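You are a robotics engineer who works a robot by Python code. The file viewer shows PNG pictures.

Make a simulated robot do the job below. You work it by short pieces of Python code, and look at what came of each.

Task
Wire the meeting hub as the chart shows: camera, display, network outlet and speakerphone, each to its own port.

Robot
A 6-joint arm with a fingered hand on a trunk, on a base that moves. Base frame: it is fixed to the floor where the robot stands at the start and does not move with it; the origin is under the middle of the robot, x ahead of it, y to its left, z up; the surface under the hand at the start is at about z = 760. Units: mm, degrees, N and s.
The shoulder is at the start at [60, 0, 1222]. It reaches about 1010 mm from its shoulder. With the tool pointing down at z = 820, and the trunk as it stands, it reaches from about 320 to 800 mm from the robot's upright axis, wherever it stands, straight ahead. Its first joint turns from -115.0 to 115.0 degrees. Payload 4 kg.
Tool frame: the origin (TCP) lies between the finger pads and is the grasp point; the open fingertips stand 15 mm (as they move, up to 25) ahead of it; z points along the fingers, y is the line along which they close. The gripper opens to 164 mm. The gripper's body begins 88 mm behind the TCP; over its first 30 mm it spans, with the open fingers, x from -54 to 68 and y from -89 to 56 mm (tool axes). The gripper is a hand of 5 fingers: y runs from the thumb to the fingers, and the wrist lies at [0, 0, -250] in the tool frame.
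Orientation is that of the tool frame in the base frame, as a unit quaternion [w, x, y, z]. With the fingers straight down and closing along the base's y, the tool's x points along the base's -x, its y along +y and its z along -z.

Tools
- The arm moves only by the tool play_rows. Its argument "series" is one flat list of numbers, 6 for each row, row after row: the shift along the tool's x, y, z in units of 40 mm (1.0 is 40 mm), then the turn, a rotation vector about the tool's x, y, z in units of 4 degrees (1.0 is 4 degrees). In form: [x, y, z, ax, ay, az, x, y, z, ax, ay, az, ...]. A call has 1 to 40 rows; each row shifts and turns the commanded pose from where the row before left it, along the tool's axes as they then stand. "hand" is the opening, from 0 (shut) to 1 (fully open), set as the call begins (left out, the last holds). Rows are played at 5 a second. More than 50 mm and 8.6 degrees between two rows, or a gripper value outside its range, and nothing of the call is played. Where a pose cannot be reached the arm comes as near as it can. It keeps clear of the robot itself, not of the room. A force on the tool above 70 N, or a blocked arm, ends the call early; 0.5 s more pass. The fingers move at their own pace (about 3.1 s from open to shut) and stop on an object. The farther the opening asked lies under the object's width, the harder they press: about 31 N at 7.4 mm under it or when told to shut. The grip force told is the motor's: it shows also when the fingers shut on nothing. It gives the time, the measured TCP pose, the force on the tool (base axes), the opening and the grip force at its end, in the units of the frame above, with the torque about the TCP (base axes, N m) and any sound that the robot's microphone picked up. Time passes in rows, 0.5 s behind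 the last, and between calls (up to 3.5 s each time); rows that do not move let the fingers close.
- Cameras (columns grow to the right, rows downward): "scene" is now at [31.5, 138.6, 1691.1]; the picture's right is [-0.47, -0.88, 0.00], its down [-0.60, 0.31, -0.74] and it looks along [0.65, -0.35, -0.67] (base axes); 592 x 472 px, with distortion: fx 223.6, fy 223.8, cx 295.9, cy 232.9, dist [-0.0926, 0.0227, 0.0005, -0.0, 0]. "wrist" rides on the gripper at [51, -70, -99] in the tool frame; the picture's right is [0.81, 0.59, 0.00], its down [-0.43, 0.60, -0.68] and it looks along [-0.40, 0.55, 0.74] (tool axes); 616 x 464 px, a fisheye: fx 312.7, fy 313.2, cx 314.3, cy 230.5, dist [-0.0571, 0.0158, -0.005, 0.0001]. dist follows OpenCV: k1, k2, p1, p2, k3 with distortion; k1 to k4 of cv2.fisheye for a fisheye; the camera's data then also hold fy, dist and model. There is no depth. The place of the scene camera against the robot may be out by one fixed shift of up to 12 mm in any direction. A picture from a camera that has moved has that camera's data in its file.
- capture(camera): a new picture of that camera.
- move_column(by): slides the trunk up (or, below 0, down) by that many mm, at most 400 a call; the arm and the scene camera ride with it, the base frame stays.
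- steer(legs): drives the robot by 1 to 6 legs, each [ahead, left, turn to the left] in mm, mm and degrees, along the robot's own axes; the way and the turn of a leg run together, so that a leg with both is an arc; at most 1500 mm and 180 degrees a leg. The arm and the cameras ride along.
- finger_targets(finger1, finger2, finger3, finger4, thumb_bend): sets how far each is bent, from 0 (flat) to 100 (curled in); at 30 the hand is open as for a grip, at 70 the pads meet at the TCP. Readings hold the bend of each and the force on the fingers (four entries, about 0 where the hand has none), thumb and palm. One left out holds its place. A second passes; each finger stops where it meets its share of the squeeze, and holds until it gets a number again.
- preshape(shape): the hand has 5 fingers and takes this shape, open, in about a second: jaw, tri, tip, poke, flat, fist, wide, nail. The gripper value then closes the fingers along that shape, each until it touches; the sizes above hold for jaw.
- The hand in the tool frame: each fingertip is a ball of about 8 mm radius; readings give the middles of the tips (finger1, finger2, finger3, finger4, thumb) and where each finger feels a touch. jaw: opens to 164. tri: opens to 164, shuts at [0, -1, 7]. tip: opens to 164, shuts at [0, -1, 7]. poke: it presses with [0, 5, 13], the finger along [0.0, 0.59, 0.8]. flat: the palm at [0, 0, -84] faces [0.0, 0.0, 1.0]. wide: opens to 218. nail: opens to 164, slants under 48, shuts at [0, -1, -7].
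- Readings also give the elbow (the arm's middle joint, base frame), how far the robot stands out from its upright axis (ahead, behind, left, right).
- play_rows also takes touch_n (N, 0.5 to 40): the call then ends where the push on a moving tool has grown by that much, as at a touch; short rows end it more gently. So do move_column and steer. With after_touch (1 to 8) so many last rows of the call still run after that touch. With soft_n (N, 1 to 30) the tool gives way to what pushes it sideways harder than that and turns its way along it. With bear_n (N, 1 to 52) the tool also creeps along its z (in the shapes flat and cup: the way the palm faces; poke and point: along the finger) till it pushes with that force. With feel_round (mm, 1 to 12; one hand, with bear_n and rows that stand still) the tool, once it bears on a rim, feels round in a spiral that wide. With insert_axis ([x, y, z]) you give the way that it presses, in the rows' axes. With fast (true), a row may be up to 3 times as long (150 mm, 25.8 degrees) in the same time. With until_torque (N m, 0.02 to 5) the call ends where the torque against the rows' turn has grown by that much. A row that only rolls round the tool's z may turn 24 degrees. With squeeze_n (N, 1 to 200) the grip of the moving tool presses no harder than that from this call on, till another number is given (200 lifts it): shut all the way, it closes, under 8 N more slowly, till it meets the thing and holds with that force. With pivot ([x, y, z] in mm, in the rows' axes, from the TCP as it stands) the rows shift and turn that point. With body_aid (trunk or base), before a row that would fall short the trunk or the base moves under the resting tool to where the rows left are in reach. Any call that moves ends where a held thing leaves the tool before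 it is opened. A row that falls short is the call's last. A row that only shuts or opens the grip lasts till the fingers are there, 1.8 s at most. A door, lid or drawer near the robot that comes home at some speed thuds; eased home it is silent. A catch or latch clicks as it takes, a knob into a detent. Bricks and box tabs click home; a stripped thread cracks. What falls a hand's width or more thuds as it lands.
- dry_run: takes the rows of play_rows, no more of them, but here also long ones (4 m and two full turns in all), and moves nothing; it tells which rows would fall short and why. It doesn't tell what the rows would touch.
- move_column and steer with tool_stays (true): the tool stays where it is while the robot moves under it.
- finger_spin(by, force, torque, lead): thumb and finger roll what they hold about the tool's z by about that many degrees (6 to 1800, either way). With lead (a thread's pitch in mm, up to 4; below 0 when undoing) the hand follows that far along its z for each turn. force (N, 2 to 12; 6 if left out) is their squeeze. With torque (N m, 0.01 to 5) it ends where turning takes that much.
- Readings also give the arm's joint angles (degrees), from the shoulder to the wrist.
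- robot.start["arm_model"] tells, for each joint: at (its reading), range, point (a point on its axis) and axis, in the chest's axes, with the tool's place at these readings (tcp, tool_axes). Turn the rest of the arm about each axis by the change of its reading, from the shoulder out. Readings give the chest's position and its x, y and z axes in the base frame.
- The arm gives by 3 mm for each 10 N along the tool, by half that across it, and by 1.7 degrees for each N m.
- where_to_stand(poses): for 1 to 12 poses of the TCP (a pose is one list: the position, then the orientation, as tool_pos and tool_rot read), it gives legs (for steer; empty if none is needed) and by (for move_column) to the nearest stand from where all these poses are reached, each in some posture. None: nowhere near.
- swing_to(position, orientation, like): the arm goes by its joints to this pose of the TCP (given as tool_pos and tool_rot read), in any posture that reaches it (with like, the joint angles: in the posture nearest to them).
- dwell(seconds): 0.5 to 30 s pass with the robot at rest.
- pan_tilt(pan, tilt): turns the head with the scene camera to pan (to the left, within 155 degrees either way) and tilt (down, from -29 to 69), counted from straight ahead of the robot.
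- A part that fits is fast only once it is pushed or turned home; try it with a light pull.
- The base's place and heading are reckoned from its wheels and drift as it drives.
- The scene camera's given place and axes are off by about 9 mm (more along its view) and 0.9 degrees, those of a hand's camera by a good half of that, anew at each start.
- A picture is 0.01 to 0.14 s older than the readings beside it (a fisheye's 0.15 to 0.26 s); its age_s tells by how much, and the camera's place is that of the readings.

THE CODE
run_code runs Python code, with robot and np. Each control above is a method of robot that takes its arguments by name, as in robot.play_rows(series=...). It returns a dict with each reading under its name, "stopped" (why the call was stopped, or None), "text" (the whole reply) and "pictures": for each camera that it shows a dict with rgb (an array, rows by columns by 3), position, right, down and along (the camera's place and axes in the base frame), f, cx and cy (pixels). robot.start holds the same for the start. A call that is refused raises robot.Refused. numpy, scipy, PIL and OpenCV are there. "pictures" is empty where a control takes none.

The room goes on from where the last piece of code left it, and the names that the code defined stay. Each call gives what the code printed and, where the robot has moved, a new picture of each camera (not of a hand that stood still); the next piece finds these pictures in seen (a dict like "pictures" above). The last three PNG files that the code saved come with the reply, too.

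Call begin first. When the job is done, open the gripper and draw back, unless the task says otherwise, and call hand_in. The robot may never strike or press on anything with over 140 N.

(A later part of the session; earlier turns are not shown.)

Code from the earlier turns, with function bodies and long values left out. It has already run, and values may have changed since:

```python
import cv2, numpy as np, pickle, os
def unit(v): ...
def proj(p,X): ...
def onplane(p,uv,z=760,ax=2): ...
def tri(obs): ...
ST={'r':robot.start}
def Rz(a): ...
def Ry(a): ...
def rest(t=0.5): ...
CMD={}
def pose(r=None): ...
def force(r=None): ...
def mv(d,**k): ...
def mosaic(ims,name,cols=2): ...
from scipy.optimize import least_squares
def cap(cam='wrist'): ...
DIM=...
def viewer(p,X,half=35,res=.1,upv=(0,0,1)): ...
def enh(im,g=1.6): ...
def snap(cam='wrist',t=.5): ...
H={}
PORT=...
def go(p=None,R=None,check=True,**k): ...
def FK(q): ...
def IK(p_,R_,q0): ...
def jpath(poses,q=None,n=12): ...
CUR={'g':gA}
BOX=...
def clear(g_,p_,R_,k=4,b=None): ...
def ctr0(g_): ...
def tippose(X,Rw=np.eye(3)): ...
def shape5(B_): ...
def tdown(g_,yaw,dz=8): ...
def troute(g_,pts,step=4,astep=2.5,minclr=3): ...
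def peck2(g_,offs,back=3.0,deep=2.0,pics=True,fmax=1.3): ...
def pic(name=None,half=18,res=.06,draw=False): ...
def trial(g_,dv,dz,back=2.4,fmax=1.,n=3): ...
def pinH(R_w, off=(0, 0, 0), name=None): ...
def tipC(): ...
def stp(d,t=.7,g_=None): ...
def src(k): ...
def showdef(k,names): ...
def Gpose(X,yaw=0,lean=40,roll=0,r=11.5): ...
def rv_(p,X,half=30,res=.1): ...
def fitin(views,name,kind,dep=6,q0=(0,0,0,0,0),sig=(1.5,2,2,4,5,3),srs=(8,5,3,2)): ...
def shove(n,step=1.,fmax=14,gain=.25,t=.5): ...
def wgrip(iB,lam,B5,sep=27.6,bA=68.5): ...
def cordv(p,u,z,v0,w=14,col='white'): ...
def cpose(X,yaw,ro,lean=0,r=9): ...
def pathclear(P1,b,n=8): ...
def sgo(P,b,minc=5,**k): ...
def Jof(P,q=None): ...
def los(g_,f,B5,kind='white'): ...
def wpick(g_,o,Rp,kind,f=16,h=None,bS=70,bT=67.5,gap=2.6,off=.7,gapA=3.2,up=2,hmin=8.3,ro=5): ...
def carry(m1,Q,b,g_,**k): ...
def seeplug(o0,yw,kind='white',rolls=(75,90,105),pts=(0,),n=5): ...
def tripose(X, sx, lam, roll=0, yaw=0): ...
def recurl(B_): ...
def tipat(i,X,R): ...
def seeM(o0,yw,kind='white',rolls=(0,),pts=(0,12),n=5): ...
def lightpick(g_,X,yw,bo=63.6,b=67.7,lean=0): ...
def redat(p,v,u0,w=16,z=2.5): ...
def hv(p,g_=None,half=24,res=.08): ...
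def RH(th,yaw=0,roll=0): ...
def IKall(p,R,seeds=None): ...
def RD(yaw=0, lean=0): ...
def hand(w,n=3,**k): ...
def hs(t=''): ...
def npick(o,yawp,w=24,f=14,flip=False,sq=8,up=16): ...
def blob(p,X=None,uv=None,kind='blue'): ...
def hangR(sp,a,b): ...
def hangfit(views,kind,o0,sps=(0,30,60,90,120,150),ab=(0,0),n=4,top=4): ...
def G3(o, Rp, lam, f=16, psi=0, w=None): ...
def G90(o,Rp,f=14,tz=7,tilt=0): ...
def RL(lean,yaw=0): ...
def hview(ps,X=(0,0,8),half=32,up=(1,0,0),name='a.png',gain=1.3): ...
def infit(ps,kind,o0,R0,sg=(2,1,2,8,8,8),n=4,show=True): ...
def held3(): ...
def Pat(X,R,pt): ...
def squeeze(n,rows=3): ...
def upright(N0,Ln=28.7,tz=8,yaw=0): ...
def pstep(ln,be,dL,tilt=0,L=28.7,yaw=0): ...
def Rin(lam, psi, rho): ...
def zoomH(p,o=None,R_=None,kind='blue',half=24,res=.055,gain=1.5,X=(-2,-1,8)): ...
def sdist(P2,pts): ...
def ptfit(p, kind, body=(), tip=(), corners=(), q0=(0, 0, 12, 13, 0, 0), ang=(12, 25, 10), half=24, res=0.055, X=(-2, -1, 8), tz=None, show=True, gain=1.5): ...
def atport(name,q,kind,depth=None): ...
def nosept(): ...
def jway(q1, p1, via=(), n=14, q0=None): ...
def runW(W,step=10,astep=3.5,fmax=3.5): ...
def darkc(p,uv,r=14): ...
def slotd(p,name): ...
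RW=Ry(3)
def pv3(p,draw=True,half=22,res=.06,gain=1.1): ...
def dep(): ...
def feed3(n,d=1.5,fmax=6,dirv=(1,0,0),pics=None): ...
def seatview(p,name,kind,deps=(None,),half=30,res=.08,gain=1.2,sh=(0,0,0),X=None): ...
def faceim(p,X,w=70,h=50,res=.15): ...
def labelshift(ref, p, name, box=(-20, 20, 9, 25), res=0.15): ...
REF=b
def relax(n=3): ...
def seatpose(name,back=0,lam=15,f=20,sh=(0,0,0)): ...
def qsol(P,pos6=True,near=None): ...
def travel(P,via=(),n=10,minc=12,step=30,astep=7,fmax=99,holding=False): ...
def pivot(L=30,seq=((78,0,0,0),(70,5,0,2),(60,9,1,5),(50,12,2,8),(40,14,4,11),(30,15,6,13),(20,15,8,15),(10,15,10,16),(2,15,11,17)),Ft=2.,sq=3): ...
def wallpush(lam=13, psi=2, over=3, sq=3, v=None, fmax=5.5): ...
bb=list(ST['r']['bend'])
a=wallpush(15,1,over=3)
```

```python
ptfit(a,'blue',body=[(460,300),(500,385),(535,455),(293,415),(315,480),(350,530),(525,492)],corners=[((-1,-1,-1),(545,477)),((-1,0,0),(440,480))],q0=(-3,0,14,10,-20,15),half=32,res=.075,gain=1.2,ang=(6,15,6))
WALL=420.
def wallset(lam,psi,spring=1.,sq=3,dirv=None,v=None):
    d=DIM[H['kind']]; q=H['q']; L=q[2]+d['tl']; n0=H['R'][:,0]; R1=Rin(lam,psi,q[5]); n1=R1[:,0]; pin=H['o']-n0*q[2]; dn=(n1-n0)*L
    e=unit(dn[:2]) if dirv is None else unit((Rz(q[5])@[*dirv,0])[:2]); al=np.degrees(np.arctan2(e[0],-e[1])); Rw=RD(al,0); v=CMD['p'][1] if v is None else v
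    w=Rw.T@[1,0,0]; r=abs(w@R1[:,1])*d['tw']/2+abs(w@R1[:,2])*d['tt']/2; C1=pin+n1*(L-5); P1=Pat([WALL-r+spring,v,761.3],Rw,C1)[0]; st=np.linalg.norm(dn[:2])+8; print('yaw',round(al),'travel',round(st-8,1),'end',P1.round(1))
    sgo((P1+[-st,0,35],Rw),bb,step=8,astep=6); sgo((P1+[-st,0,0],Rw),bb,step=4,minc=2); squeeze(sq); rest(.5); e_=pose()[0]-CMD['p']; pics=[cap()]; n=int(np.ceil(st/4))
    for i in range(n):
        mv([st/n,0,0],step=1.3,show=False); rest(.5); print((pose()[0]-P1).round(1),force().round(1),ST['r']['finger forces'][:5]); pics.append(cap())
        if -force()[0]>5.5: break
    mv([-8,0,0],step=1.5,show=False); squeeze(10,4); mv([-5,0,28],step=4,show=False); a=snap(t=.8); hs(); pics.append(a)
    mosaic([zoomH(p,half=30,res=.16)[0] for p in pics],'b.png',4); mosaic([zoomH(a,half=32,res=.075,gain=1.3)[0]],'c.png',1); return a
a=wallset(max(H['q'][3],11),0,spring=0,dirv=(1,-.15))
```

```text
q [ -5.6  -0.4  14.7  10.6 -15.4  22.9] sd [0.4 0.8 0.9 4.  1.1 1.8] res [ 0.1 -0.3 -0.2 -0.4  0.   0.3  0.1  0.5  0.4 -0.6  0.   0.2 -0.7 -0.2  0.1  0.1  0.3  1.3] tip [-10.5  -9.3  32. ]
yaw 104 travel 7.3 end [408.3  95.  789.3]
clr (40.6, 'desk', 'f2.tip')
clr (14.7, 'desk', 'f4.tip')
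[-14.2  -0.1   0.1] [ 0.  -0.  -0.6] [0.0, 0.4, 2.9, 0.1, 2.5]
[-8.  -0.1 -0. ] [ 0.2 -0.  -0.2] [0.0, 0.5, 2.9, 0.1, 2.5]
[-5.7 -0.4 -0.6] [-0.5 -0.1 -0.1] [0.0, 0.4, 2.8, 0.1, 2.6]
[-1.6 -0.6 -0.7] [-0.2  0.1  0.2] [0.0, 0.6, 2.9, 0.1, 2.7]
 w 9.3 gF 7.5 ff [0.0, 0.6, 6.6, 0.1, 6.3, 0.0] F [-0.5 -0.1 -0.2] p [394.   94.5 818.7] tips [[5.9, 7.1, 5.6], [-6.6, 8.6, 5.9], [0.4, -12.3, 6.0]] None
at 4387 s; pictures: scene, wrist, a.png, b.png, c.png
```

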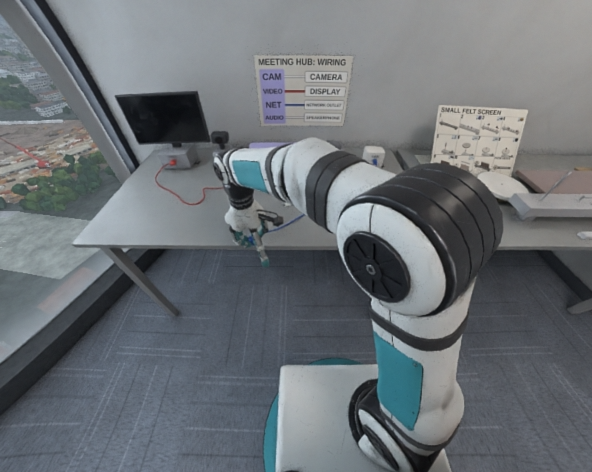

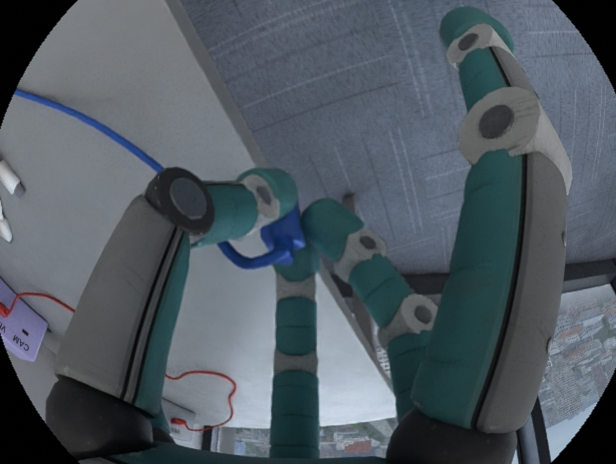

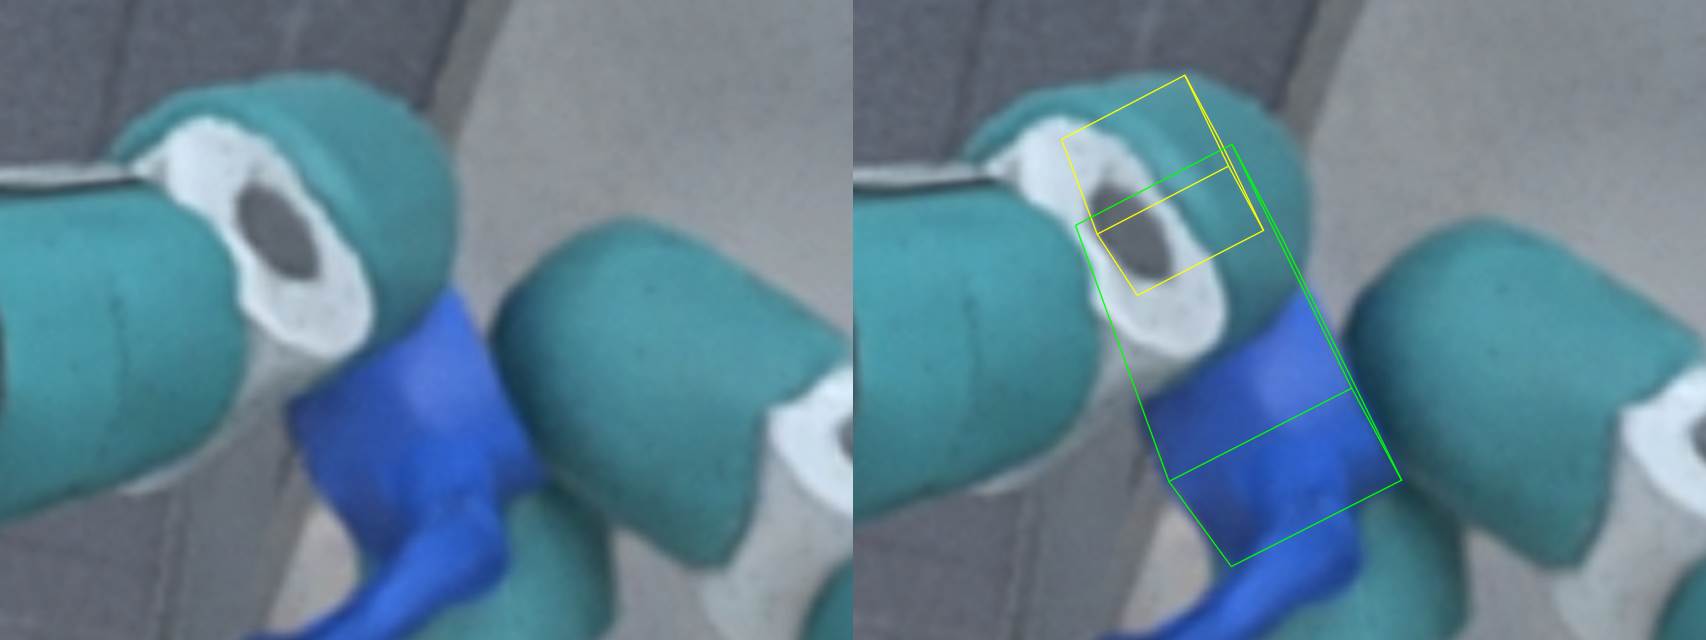

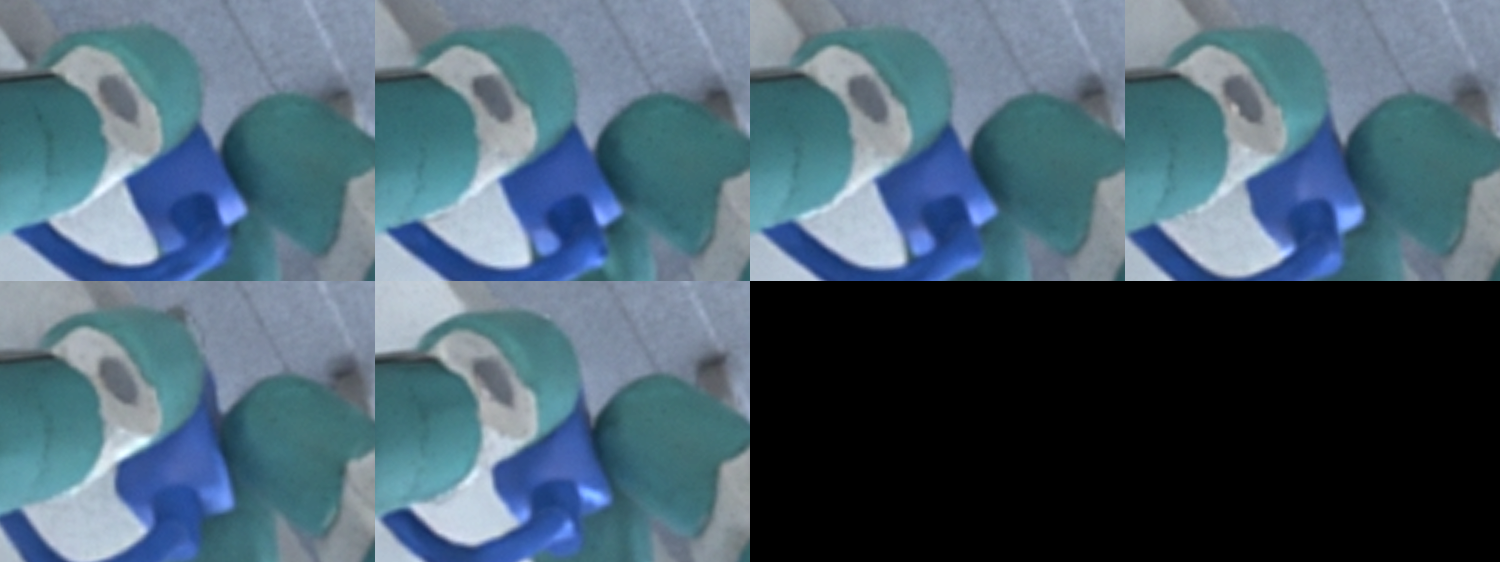

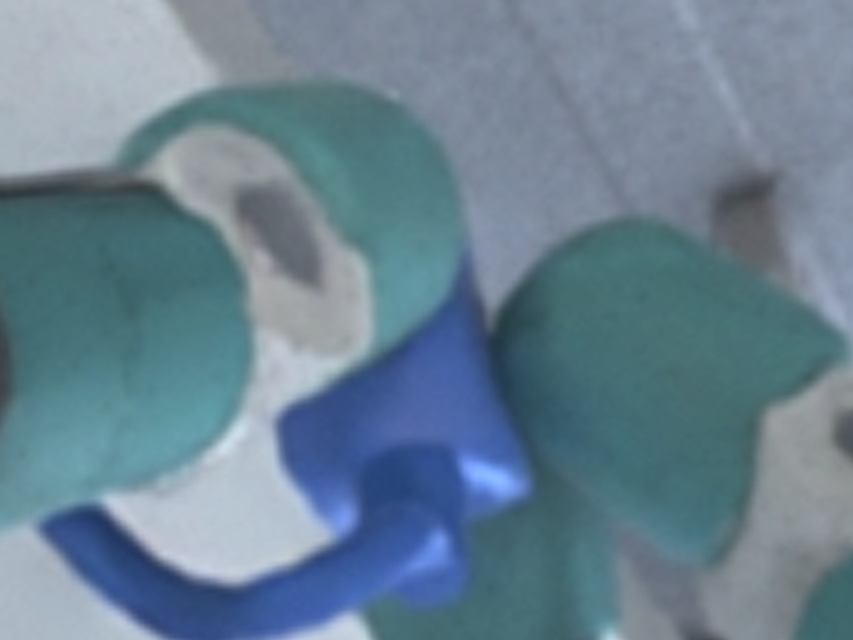

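```python
ptfit(a,'blue',body=[(468,250),(490,360),(520,450),(280,425),(315,505),(490,513)],corners=[((-1,-1,-1),(530,492)),((-1,1,1),(283,457)),((-1,0,0),(410,478))],q0=(-5,0,14.5,11,-3,20),half=32,res=.075,gain=1.2,ang=(5,15,6))
squeeze(12,3); CUR['port']='NET'; PORT['NET']=np.array([888,32,804.])
print([(m,q.tolist()) for m,q in IKall(*tippose(PORT['NET']+[5,0,0],Ry(2)))])
ok_=travel(tippose(PORT['NET']+[-80,0,25],Ry(2)),via=[(470,70,880),(640,40,880)],n=14,step=12,astep=4,holding=True); A=snap(t=.8); hs()
```

```text
q [-4.9 -0.2 14.3  5.5 -7.1 23.3] sd [0.5 0.7 0.9 2.8 1.  2. ] res [ 0.4 -1.1  0.5  0.1 -0.3  0.8 -0.   0.6  0.3  0.5  0.1  0.1  0.   0.  -0.2 -0.  -1.1 -0.3  0.6] tip [-6.9 -6.1 32.6]
[(45, [-24.0, 62.0, 0.0, 57.0, 60.0, -36.0, 107.0]), (44, [-24.0, 62.0, 0.0, 57.0, -120.0, 36.0, -73.0])]
J [ -27.   46.    0.   82. -127.   43.  -63.]
 w 7.4 gF 8.5 ff [0.0, 2.8, 5.3, 0.0, 6.3, 0.0] F [ 0.  -0.  -0.2] p [774.3  26.8 829.6] tips [[5.8, 5.7, 5.7], [-6.7, 9.7, 7.1], [0.1, -11.5, 5.3]] None
at 4404 s; pictures: scene, wrist, a.png
```

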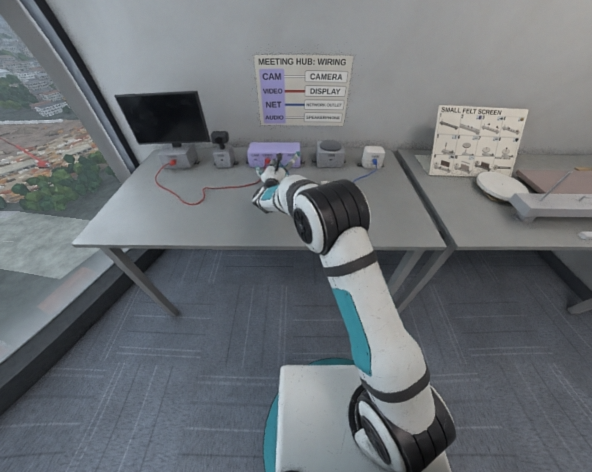

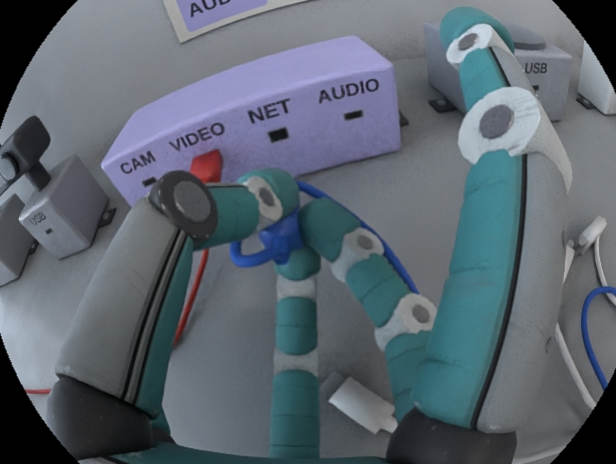

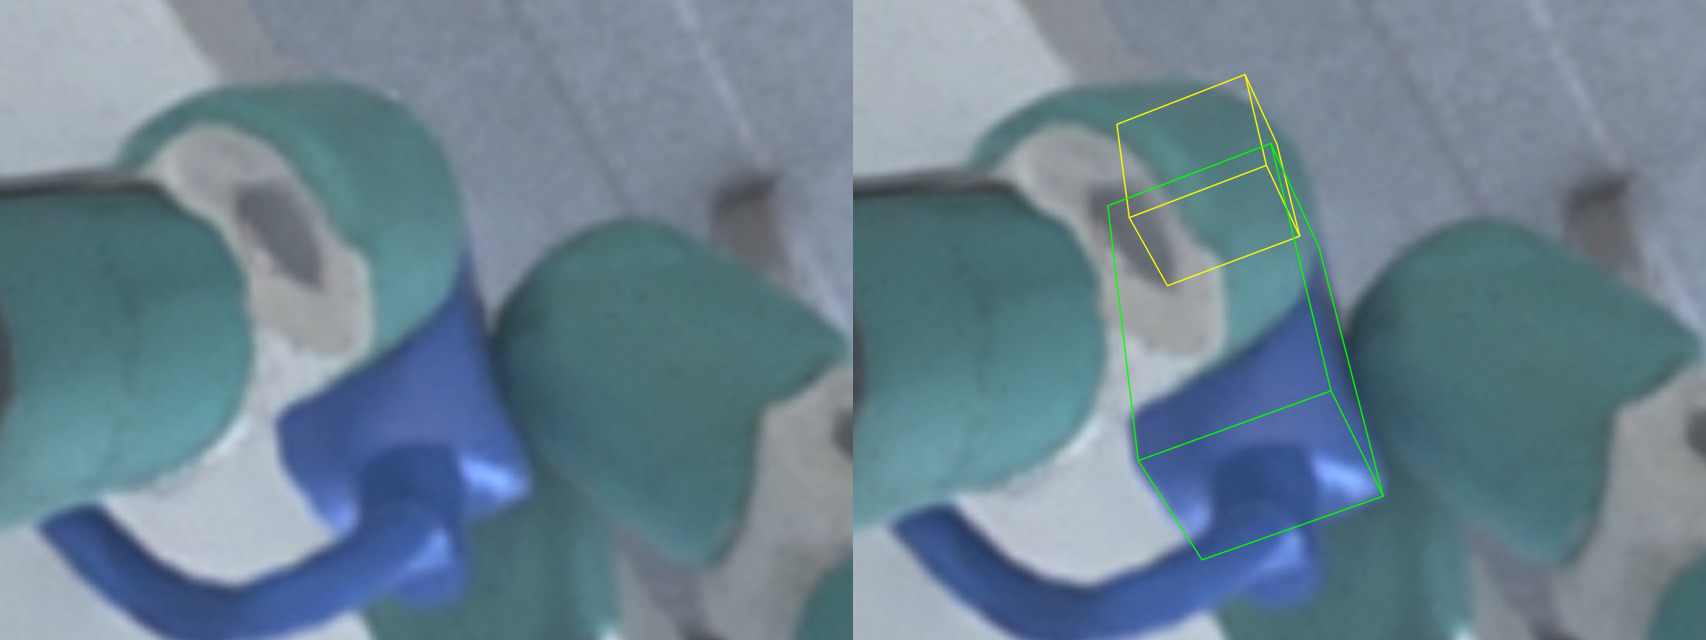

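```python
R1=CMD['R'].copy(); p1=CMD['p'].copy(); bb=list(ST['r']['bend'])
W=[(np.array([760,0,900.]),R1),(np.array([730,-20,905.]),Ry(25)@R1),(np.array([710,-30,905.]),Ry(55)@R1)]; jpath(W)
for P in W: sgo(P,bb,step=12,astep=5)
rest(1); a=cap(); hs(); mosaic([a['rgb']],'a.png',1)
```

```text
[ -25.   36.    0.   87. -124.   39.  -67.]  J7 -67.0 -63.0 min|J6| 39.0 J4max 87.0
[ -23.   29.    0.   82.  -62.   30. -130.]  J7 -130.0 -70.0 min|J6| 28.0 J4max 87.0
[ -20.   40.    0.   53.  -17.   64. -176.]  J7 -176.0 -137.0 min|J6| 31.0 J4max 81.0
clr (27.2, 'desk', 'f3.0')
clr (93.3, 'desk', 'f3.1')
clr (117.7, 'desk', 'f3.2')
Traceback (most recent call last):
  File "code533", line 3, in <module>
    for P in W: sgo(P,bb,step=12,astep=5)
                ~~~^^^^^^^^^^^^^^^^^^^^^^
  File "code399", line 6, in sgo
    k.setdefault('step',6); k.setdefault('astep',4); k.setdefault('show',False); return go(*P,**k)
                                                                                        ~~^^^^^^^^
  File "code77", line 5, in go
    if check and (np.linalg.norm(p_-CMD['p'])>25 or np.linalg.norm(rv(R_@CMD['R'].T))>8): ok(dry(p_,R_))
                                                                                          ~~^^^^^^^^^^^^
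  File "code64", line 3, in ok
    if 'every row' not in t: raise RuntimeError(t)
                             ^^^^^^^^^^^^^^^^^^^^^
RuntimeError: would fall short: row 4 (row 4: joint 6 at its end (1 is at the shoulder); short by 3.0 mm and 4.0 degrees; another posture of the arm reaches the last pose; with body_aid the robot looks for a place from which the rows are in reach)
at 4407 s; pictures: scene, wrist
```

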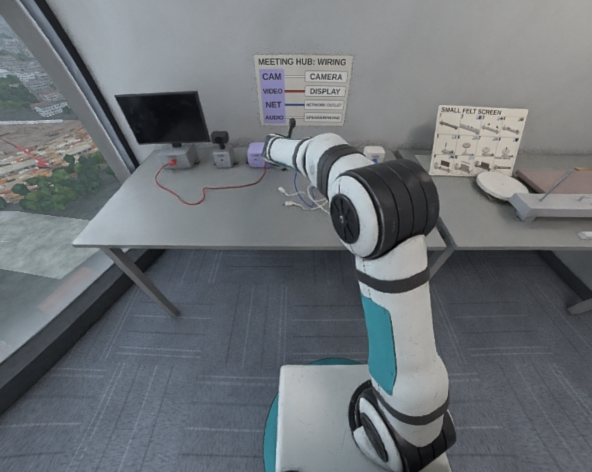

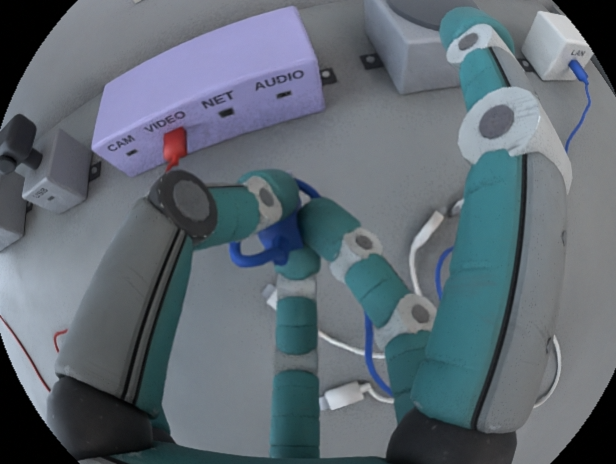

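```python
q=np.array(ST['r']['joint angles']); q[4:]=[-25,62,-150]; Rd=FK(q)[1]; print(Rd[:,2])
jpath([(np.array([700,-40,910.]),Rd)]); sgo((np.array([700,-40,910.]),Rd),bb,step=12,astep=6); rest(1); a=cap(); hs()
```

```text
[ 0.27 -0.29 -0.92]
[ -21.   59.    0.   17.  -22.   94. -166.]  J7 -166.0 -137.0 min|J6| 33.0 J4max 80.0
clr (116.0, 'desk', 'f4.tip')
Traceback (most recent call last):
  File "code534", line 2, in <module>
    jpath([(np.array([700,-40,910.]),Rd)]); sgo((np.array([700,-40,910.]),Rd),bb,step=12,astep=6); rest(1); a=cap(); hs()
                                            ~~~^^^^^^^^^^^^^^^^^^^^^^^^^^^^^^^^^^^^^^^^^^^^^^^^^^
  File "code399", line 6, in sgo
    k.setdefault('step',6); k.setdefault('astep',4); k.setdefault('show',False); return go(*P,**k)
                                                                                        ~~^^^^^^^^
  File "code77", line 5, in go
    if check and (np.linalg.norm(p_-CMD['p'])>25 or np.linalg.norm(rv(R_@CMD['R'].T))>8): ok(dry(p_,R_))
                                                                                          ~~^^^^^^^^^^^^
  File "code64", line 3, in ok
    if 'every row' not in t: raise RuntimeError(t)
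                             ^^^^^^^^^^^^^^^^^^^^^
RuntimeError: would fall short: row 5 (row 5: joint 5 at its end (1 is at the shoulder); short by 3.0 mm and 5.0 degrees; the last pose is in reach with the trunk moved by 100.0 mm; with body_aid the robot looks for a place from which the rows are in reach)
at 4407 s; pictures: scene, wrist
```

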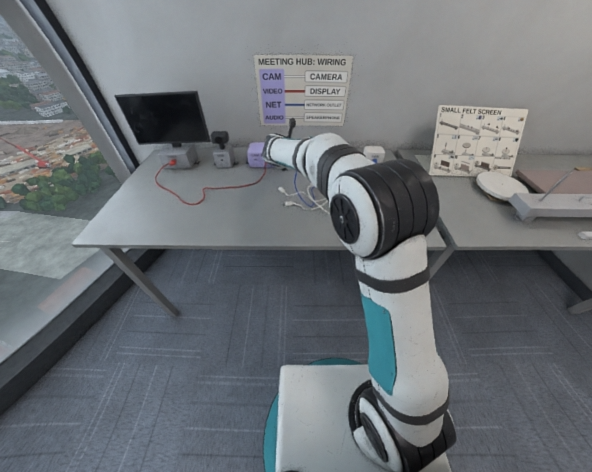

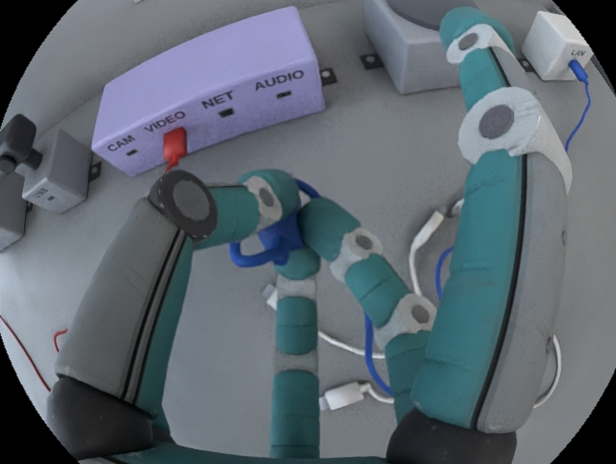

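```python
P=(np.array([600,-60,900.]),Rd); jpath([P]); sgo(P,bb,step=12,astep=6); rest(1); a=cap(); hs()
```

```text
[ -23.   28.    0.   71.  -23.   73. -156.]  J7 -156.0 -135.0 min|J6| 33.0 J4max 82.0
clr (106.0, 'desk', 'f4.tip')
 w 7.6 gF 8.5 ff [0.0, 3.1, 5.8, 0.0, 6.9, 0.0] F [-0.2 -0.3 -0.1] p [600.7 -62.4 900.5] tips [[4.7, 6.1, 5.1], [-6.7, 9.7, 7.1], [0.1, -11.5, 5.3]] None
at 4411 s; pictures: scene, wrist
```

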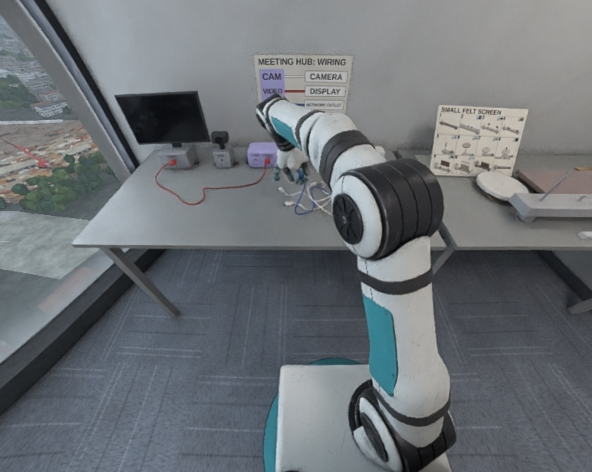

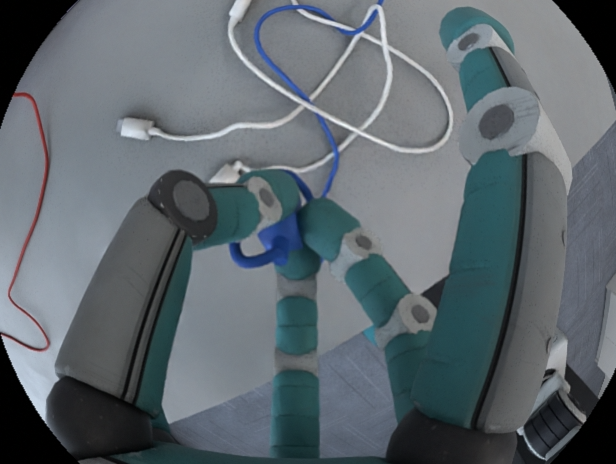

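```python
q=np.array(ST['r']['joint angles']); W=[]; qq=q.copy()
for p,j5,j6 in (((590,20,930),-45,65),((590,110,950),-70,60),((620,160,950),-90,55)):
    for it in range(4):
        qq[4:]=[j5,j6,-160]; Rr=FK(qq)[1]; qq=IK(np.array(p,float),Rr,qq)
    W.append((np.array(p,float),Rr)); print(qq.round(),'nose',(Rr@H['R'][:,0]).round(2),'-x',(-Rr[:,0]).round(2))
pics=[]
for P in W: sgo(P,bb,step=12,astep=6); rest(.8); pics.append(cap()); hs()
mosaic([p['rgb'] for p in pics[:2]],'a.png',2)
```

```text
[ -35.   24.    0.   80.  -45.   65. -160.] nose [ 0.66 -0.24 -0.72] -x [-0.3   0.72 -0.62]
[ -45.   25.    0.   85.  -70.   60. -160.] nose [ 0.86 -0.16 -0.48] -x [-0.34  0.34 -0.88]
[ -46.   30.    0.   85.  -90.   55. -160.] nose [ 0.95 -0.06 -0.32] -x [-0.24  0.03 -0.97]
clr (106.9, 'desk', 'f4.tip')
 w 7.6 gF 8.5 ff [0.1, 3.0, 5.7, 0.1, 6.7, 0.0] F [-0.4  0.2 -0.2] p [590.2  20.1 930.4] tips [[4.7, 6.1, 5.1], [-6.7, 9.7, 7.1], [0.1, -11.5, 5.3]] None
clr (105.7, 'desk', 'f4.tip')
 w 7.6 gF 8.2 ff [0.0, 3.0, 5.7, 0.1, 6.7, 0.0] F [ 0.   0.1 -0.3] p [591.3 109.7 949.3] tips [[4.7, 6.1, 5.1], [-6.7, 9.7, 7.1], [0.1, -11.5, 5.3]] None
clr (92.8, 'desk', 'f4.tip')
 w 7.6 gF 9.0 ff [0.0, 3.0, 5.7, 0.0, 6.6, 0.1] F [-0.1  0.2 -0.3] p [619.6 159.6 950.2] tips [[4.7, 6.1, 5.1], [-6.7, 9.7, 7.1], [0.1, -11.5, 5.3]] None
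at 4420 s; pictures: scene, wrist, a.png
```

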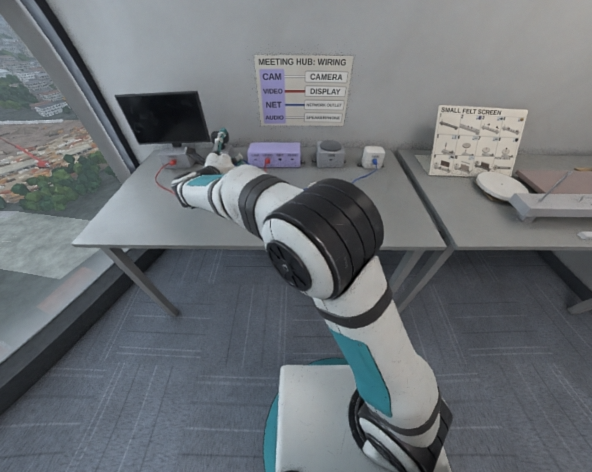

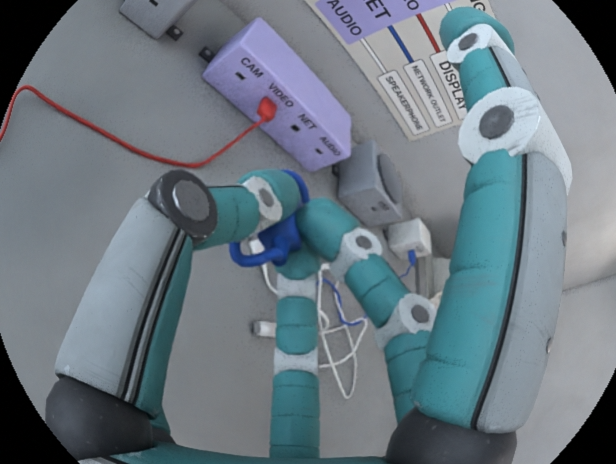

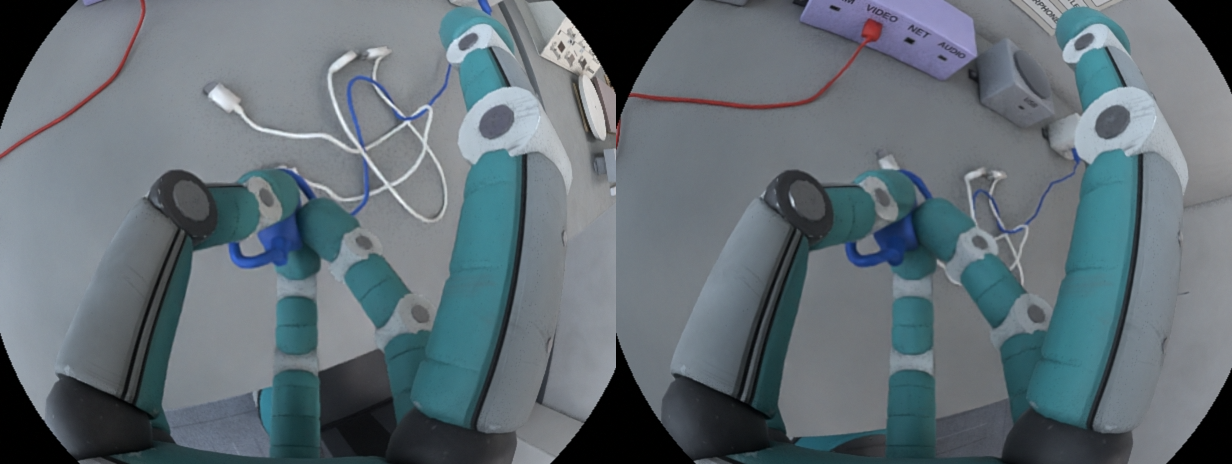

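```python
def byjoints(q1,p1,via=(),n=10,minc=15,step=12,astep=6):
    q0=np.array(ST['r']['joint angles']); pts=np.array([CMD['p'],*via,p1],float); s=np.r_[0,np.cumsum(np.linalg.norm(np.diff(pts,axis=0),axis=1))]+1e-6*np.arange(len(pts)); s/=s[-1]; q=q0.copy(); W=[]; q1=np.array(q1,float)
    for f in np.linspace(0,1,n+1)[1:]:
        p=np.array([np.interp(f,s,pts[:,i]) for i in range(3)]); w=q0[4:]+(q1-q0[4:])*f; q[4:]=w
        def rs(x):
            qq=q.copy(); qq[[0,1,3]]=x; return FK(qq)[0]-p
        q[[0,1,3]]=least_squares(rs,q[[0,1,3]]).x; p_,R=FK(q); c=clear(None,p_,R,k=1,b=bb)[0]; assert c[0]>minc and np.linalg.norm(p_-p)<3 and 5<q[3]<144 and q[1]>-15,(p,q,c); W.append((p,R))
    for p,R in W:
        go(p,R,step=step,astep=astep,show=False)
        if not held3(): hs('lost'); return
    print('J',np.round(ST['r']['joint angles']),'nose',(CMD['R']@H['R'][:,0]).round(2))
byjoints([-10,70,-60],[560,0,900]); rest(.8); a=cap()
byjoints([0,70,40],[560,0,900],n=8); rest(.8); b=cap(); mosaic([a['rgb'],b['rgb']],'a.png',2)
```

```text
J [-24.  24.   0.  76. -10.  70. -60.] nose [ 0.3  -0.21 -0.93]
J [-21.  24.   0.  76.  -0.  70.  40.] nose [ 0.03  0.04 -1.  ]
at 4442 s; pictures: scene, wrist, a.png
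```

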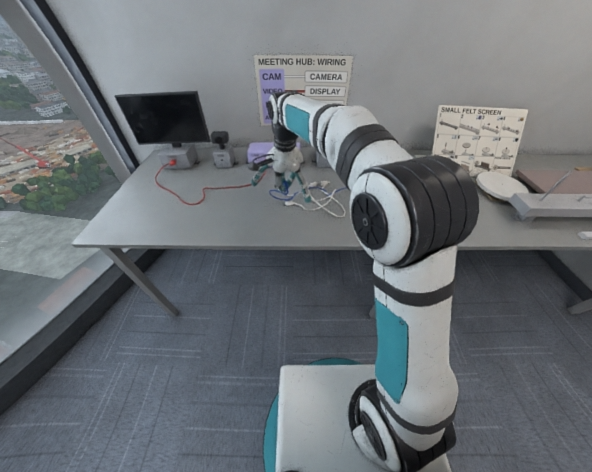

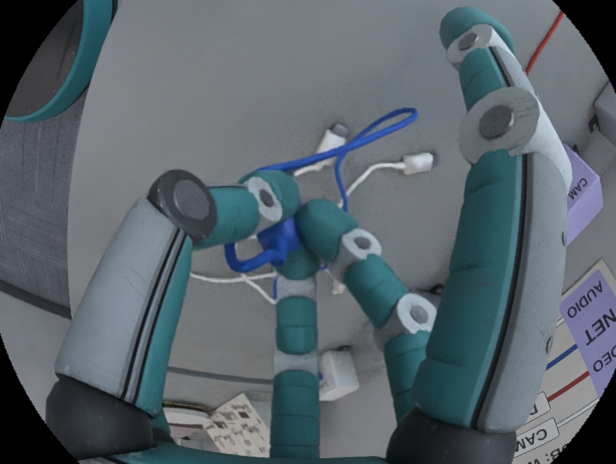

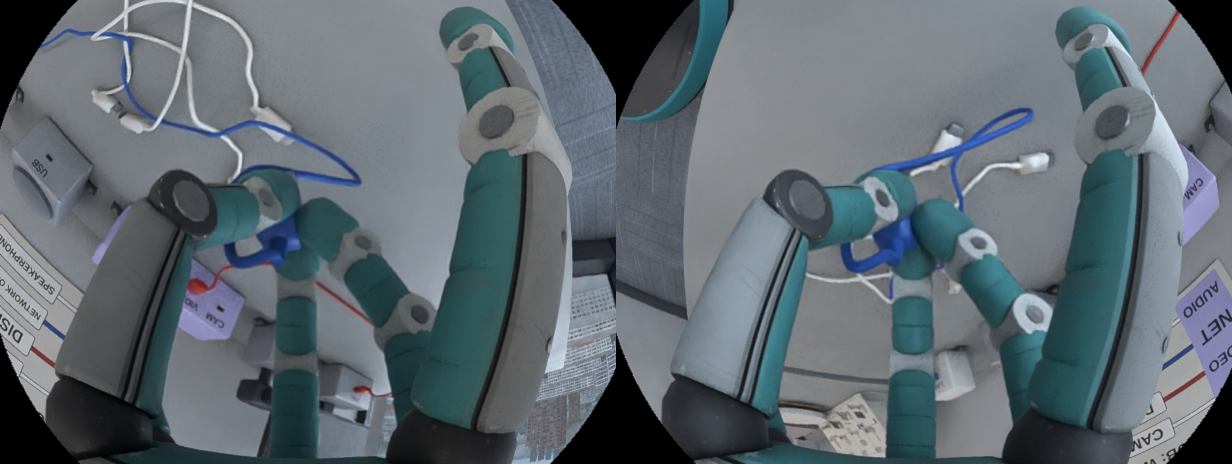

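```python
P=tippose(PORT['NET']+[-100,0,40],Ry(2)); q1=[q for m,q in IKall(*P,seeds=([-25,40,0,80,60,-36,107],))][0]; print(q1)
byjoints([35,65,100],[580,10,900],n=6); rest(.5); a=cap()
byjoints(q1[4:],P[0],via=[(660,20,900)],n=14,step=12,astep=4); A=snap(t=.8); hs(); mosaic([a['rgb']],'a.png',1)
```

```text
[-28.  42.   0.  86.  54. -44. 117.]
J [-10.  25.   0.  79.  35.  66. 100.] nose [ 0.09  0.67 -0.74]
J [-28.  42.   0.  86.  54. -44. 117.] nose [ 1.   -0.   -0.03]
 w 6.1 gF 8.6 ff [0.0, 2.1, 7.0, 0.0, 7.2, 0.0] F [-0.   0.2 -0.4] p [754.7  28.3 844.8] tips [[4.6, 5.5, 4.9], [-6.5, 10.0, 6.9], [0.4, -9.8, 6.9]] None
at 4463 s; pictures: scene, wrist, a.png
```

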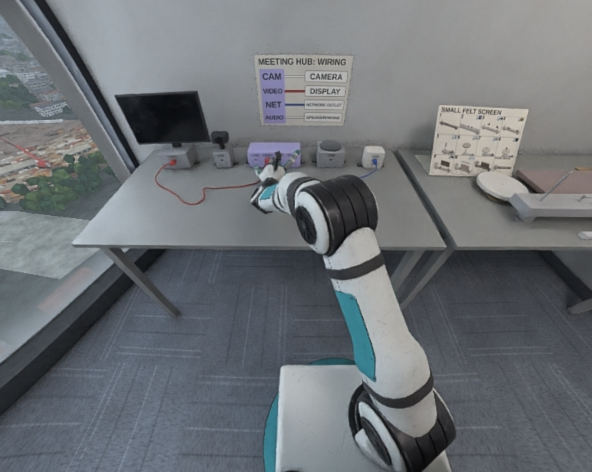

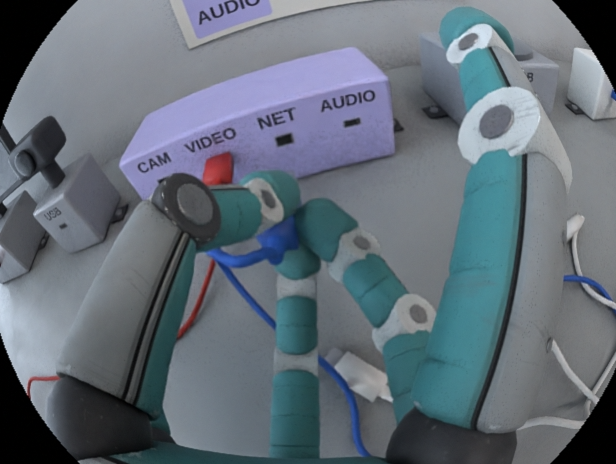

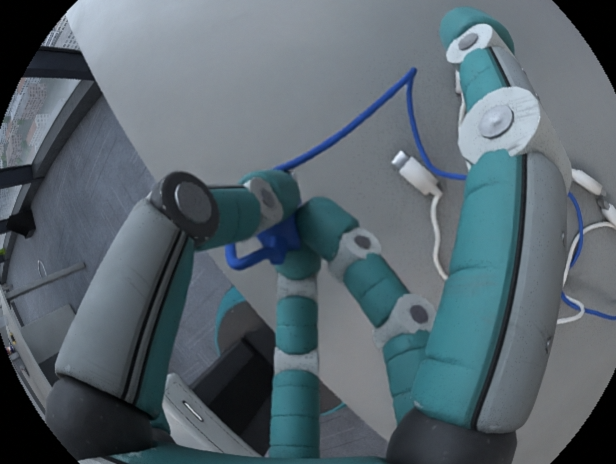

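```python
def measure(name,A,moves=((35,30,-5),(10,-55,-8)),uv=None):
    X=PORT[name]; u0=darkc(A,proj(A,X[None])[0] if uv is None else uv); X=onplane(A,u0,X[0],ax=0)[0]; ob=[(A,u0)]
    for m in moves:
        sgo((CMD['p']+m,CMD['R']),bb,step=6,minc=3); B=snap(t=.7); ob.append((B,darkc(B,proj(B,X[None])[0])))
    X,e=tri(ob); print(name,X.round(1),e,'was',PORT[name]); mosaic([enh(viewer(p,X,25,.16)[0],1) for p,_ in ob],'b.png',3); return X
def shiftall(d,names=None):
    for k in names or PORT: PORT[k]=PORT[k]+d
squeeze(20,4); X=measure('NET',A,uv=(285,140)); a=cap(); hs(); print(ST['r'].get('touch'))
mosaic([zoomH(a,half=32,res=.075,gain=1.3)[0],zoomH(a,H['o'],H['R'],half=32,res=.075,gain=1.3)[0]],'a.png',2)
```

```text
clr (28.0, 'desk', 'f3.0')
clr (21.5, 'desk', 'f3.0')
NET [885.7  33.  805.4] [[-0.1, -1.0], [0.1, 1.9], [-0.1, -0.8]] was [888.  32. 804.]
 w 7.2 gF 13.7 ff [0.0, 4.2, 11.2, 0.0, 12.0, 0.0] F [-0.2  0.3 -0. ] p [799.5   3.5 831.6] tips [[4.7, 5.2, 5.4], [-6.5, 10.0, 6.9], [-0.3, -9.8, 4.6]] None
[None, [-0.6, 3.8, 5.7], [-5.3, 5.0, 5.8], None, [-0.2, -5.6, 6.5]]
at 4470 s; pictures: scene, wrist, b.png, a.png
```

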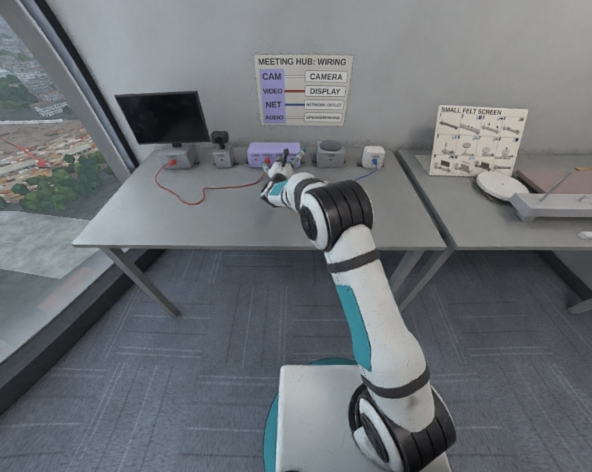

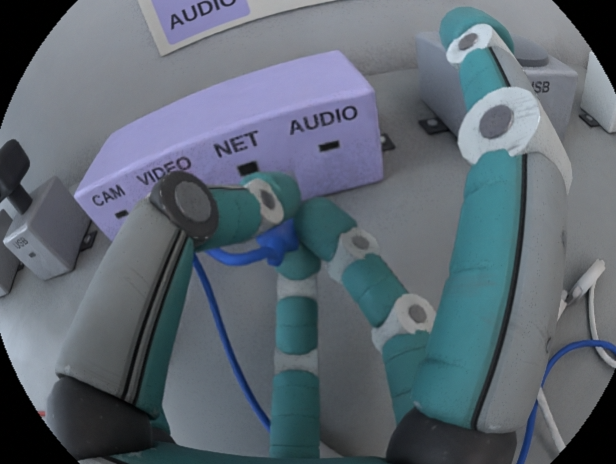

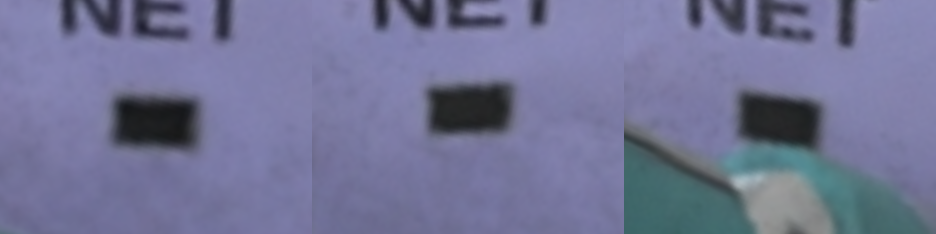

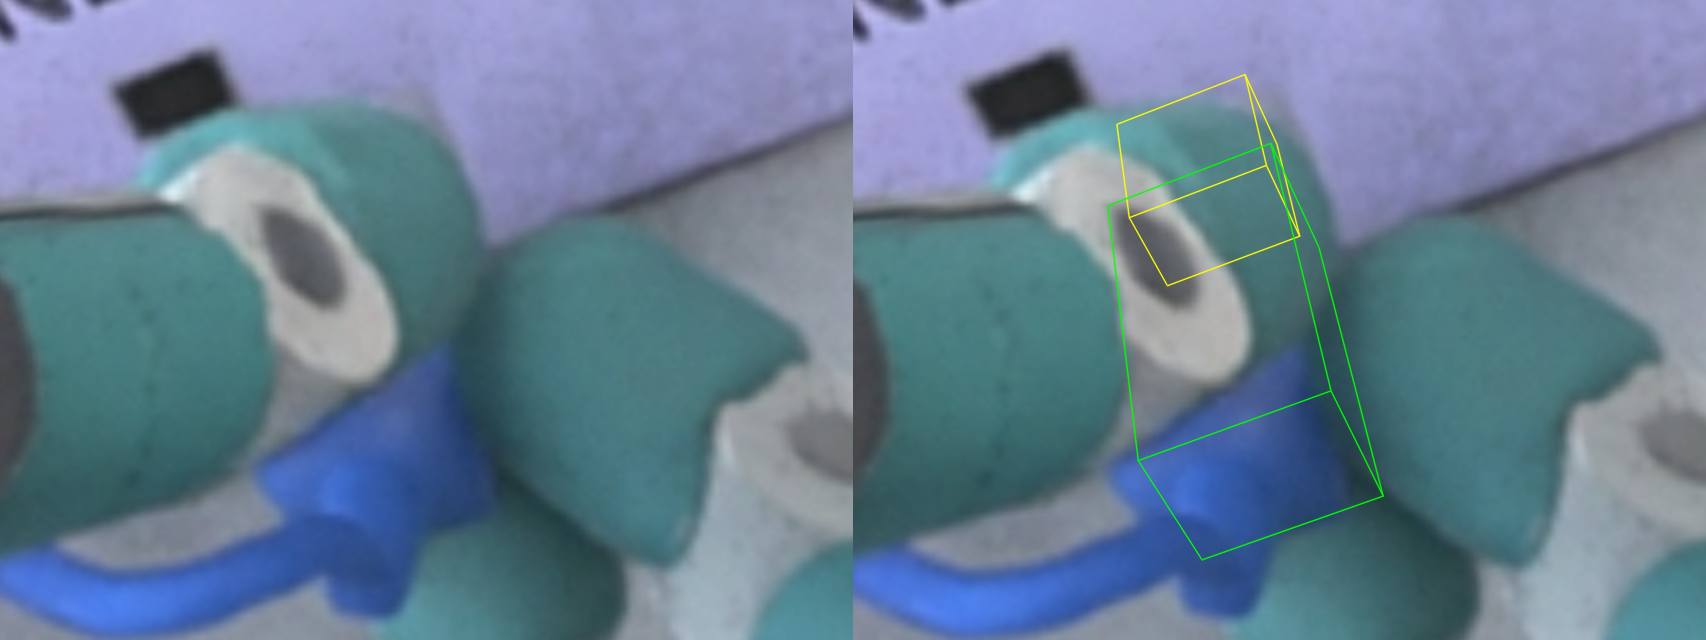

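```python
ptfit(a,'blue',body=[(275,500),(440,533),(492,480)],tip=[(395,95),(428,90),(455,145)],corners=[((-1,-1,-1),(495,510)),((-1,1,1),(257,472)),((-1,0,0),(372,505))],q0=(-6,0,14.5,7,3,20),half=32,res=.075,gain=1.2,ang=(5,15,6))
for k,dv in (('CAM',112.2),('VIDEO',56.1),('NET',0),('AUDIO',-55.7)): PORT[k]=np.array([886,33+dv,804.8])
BOX['hub']=([886,-54,761.3],[968,176,841]); BOX['redplug']=([848,78,798],[886,100,811]); bb=list(ST['r']['bend'])
for pt in (0,3,5,7): print(pt,clear(None,*tippose(PORT['NET']+[10,0,0],Ry(pt)),k=3,b=bb))
def approach(pt,name=None):
    global RW,REF
    name=name or CUR['port']; RW=Ry(pt)
    sgo(tippose(PORT[name]+[-22,0,6],RW),bb,step=4,minc=-1,touch_n=3); REF=snap(t=.8); s=slotd(REF,name); print('slot shift',s.round(1))
    sgo(tippose(PORT[name]+s*.6+[-3.5,0,0],RW),bb,step=2,minc=-3,touch_n=3); c=snap(t=.8); hs()
    mosaic([pv3(REF,False),pv3(REF),pv3(c,False),pv3(c)],'b.png',2)
approach(4)
```

```text
q [-7.   0.7 17.1  5.9  2.  20.1] sd [0.6 0.6 0.8 1.3 0.9 2.5] res [-0.3  0.  -0.5 -0.4  0.2  0.   0.1  1.2 -0.9 -0.   0.5 -1.4  0.3 -0.2  0.4  0.5 -0.2 -0.1  0. ] tip [-5.6 -3.  35. ]
0 [(-5.6, 'desk', 'f3.0'), (7.5, 'redplug', 'f4.2'), (8.6, 'hub', 'f5.tip')]
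3 [(1.2, 'desk', 'f3.0'), (7.5, 'redplug', 'f4.2'), (7.9, 'hub', 'f5.tip')]
5 [(4.1, 'desk', 'f3.1'), (7.3, 'hub', 'f5.tip'), (7.5, 'redplug', 'f4.2')]
7 [(6.8, 'hub', 'f5.tip'), (7.0, 'desk', 'f3.1'), (7.5, 'redplug', 'f4.2')]
clr (8.7, 'desk', 'f3.1')
slot shift [ 0.  -1.2  0.2]
clr (2.8, 'desk', 'f3.1')
 w 7.3 gF 14.1 ff [0.0, 3.9, 11.0, 0.0, 11.6, 0.0] F [ 0.3 -0.  -0.1] p [849.8  27.3 810.1] tips [[4.7, 5.2, 5.4], [-6.5, 10.0, 6.9], [-0.3, -9.8, 4.6]] None
at 4477 s; pictures: scene, wrist, a.png, b.png
```

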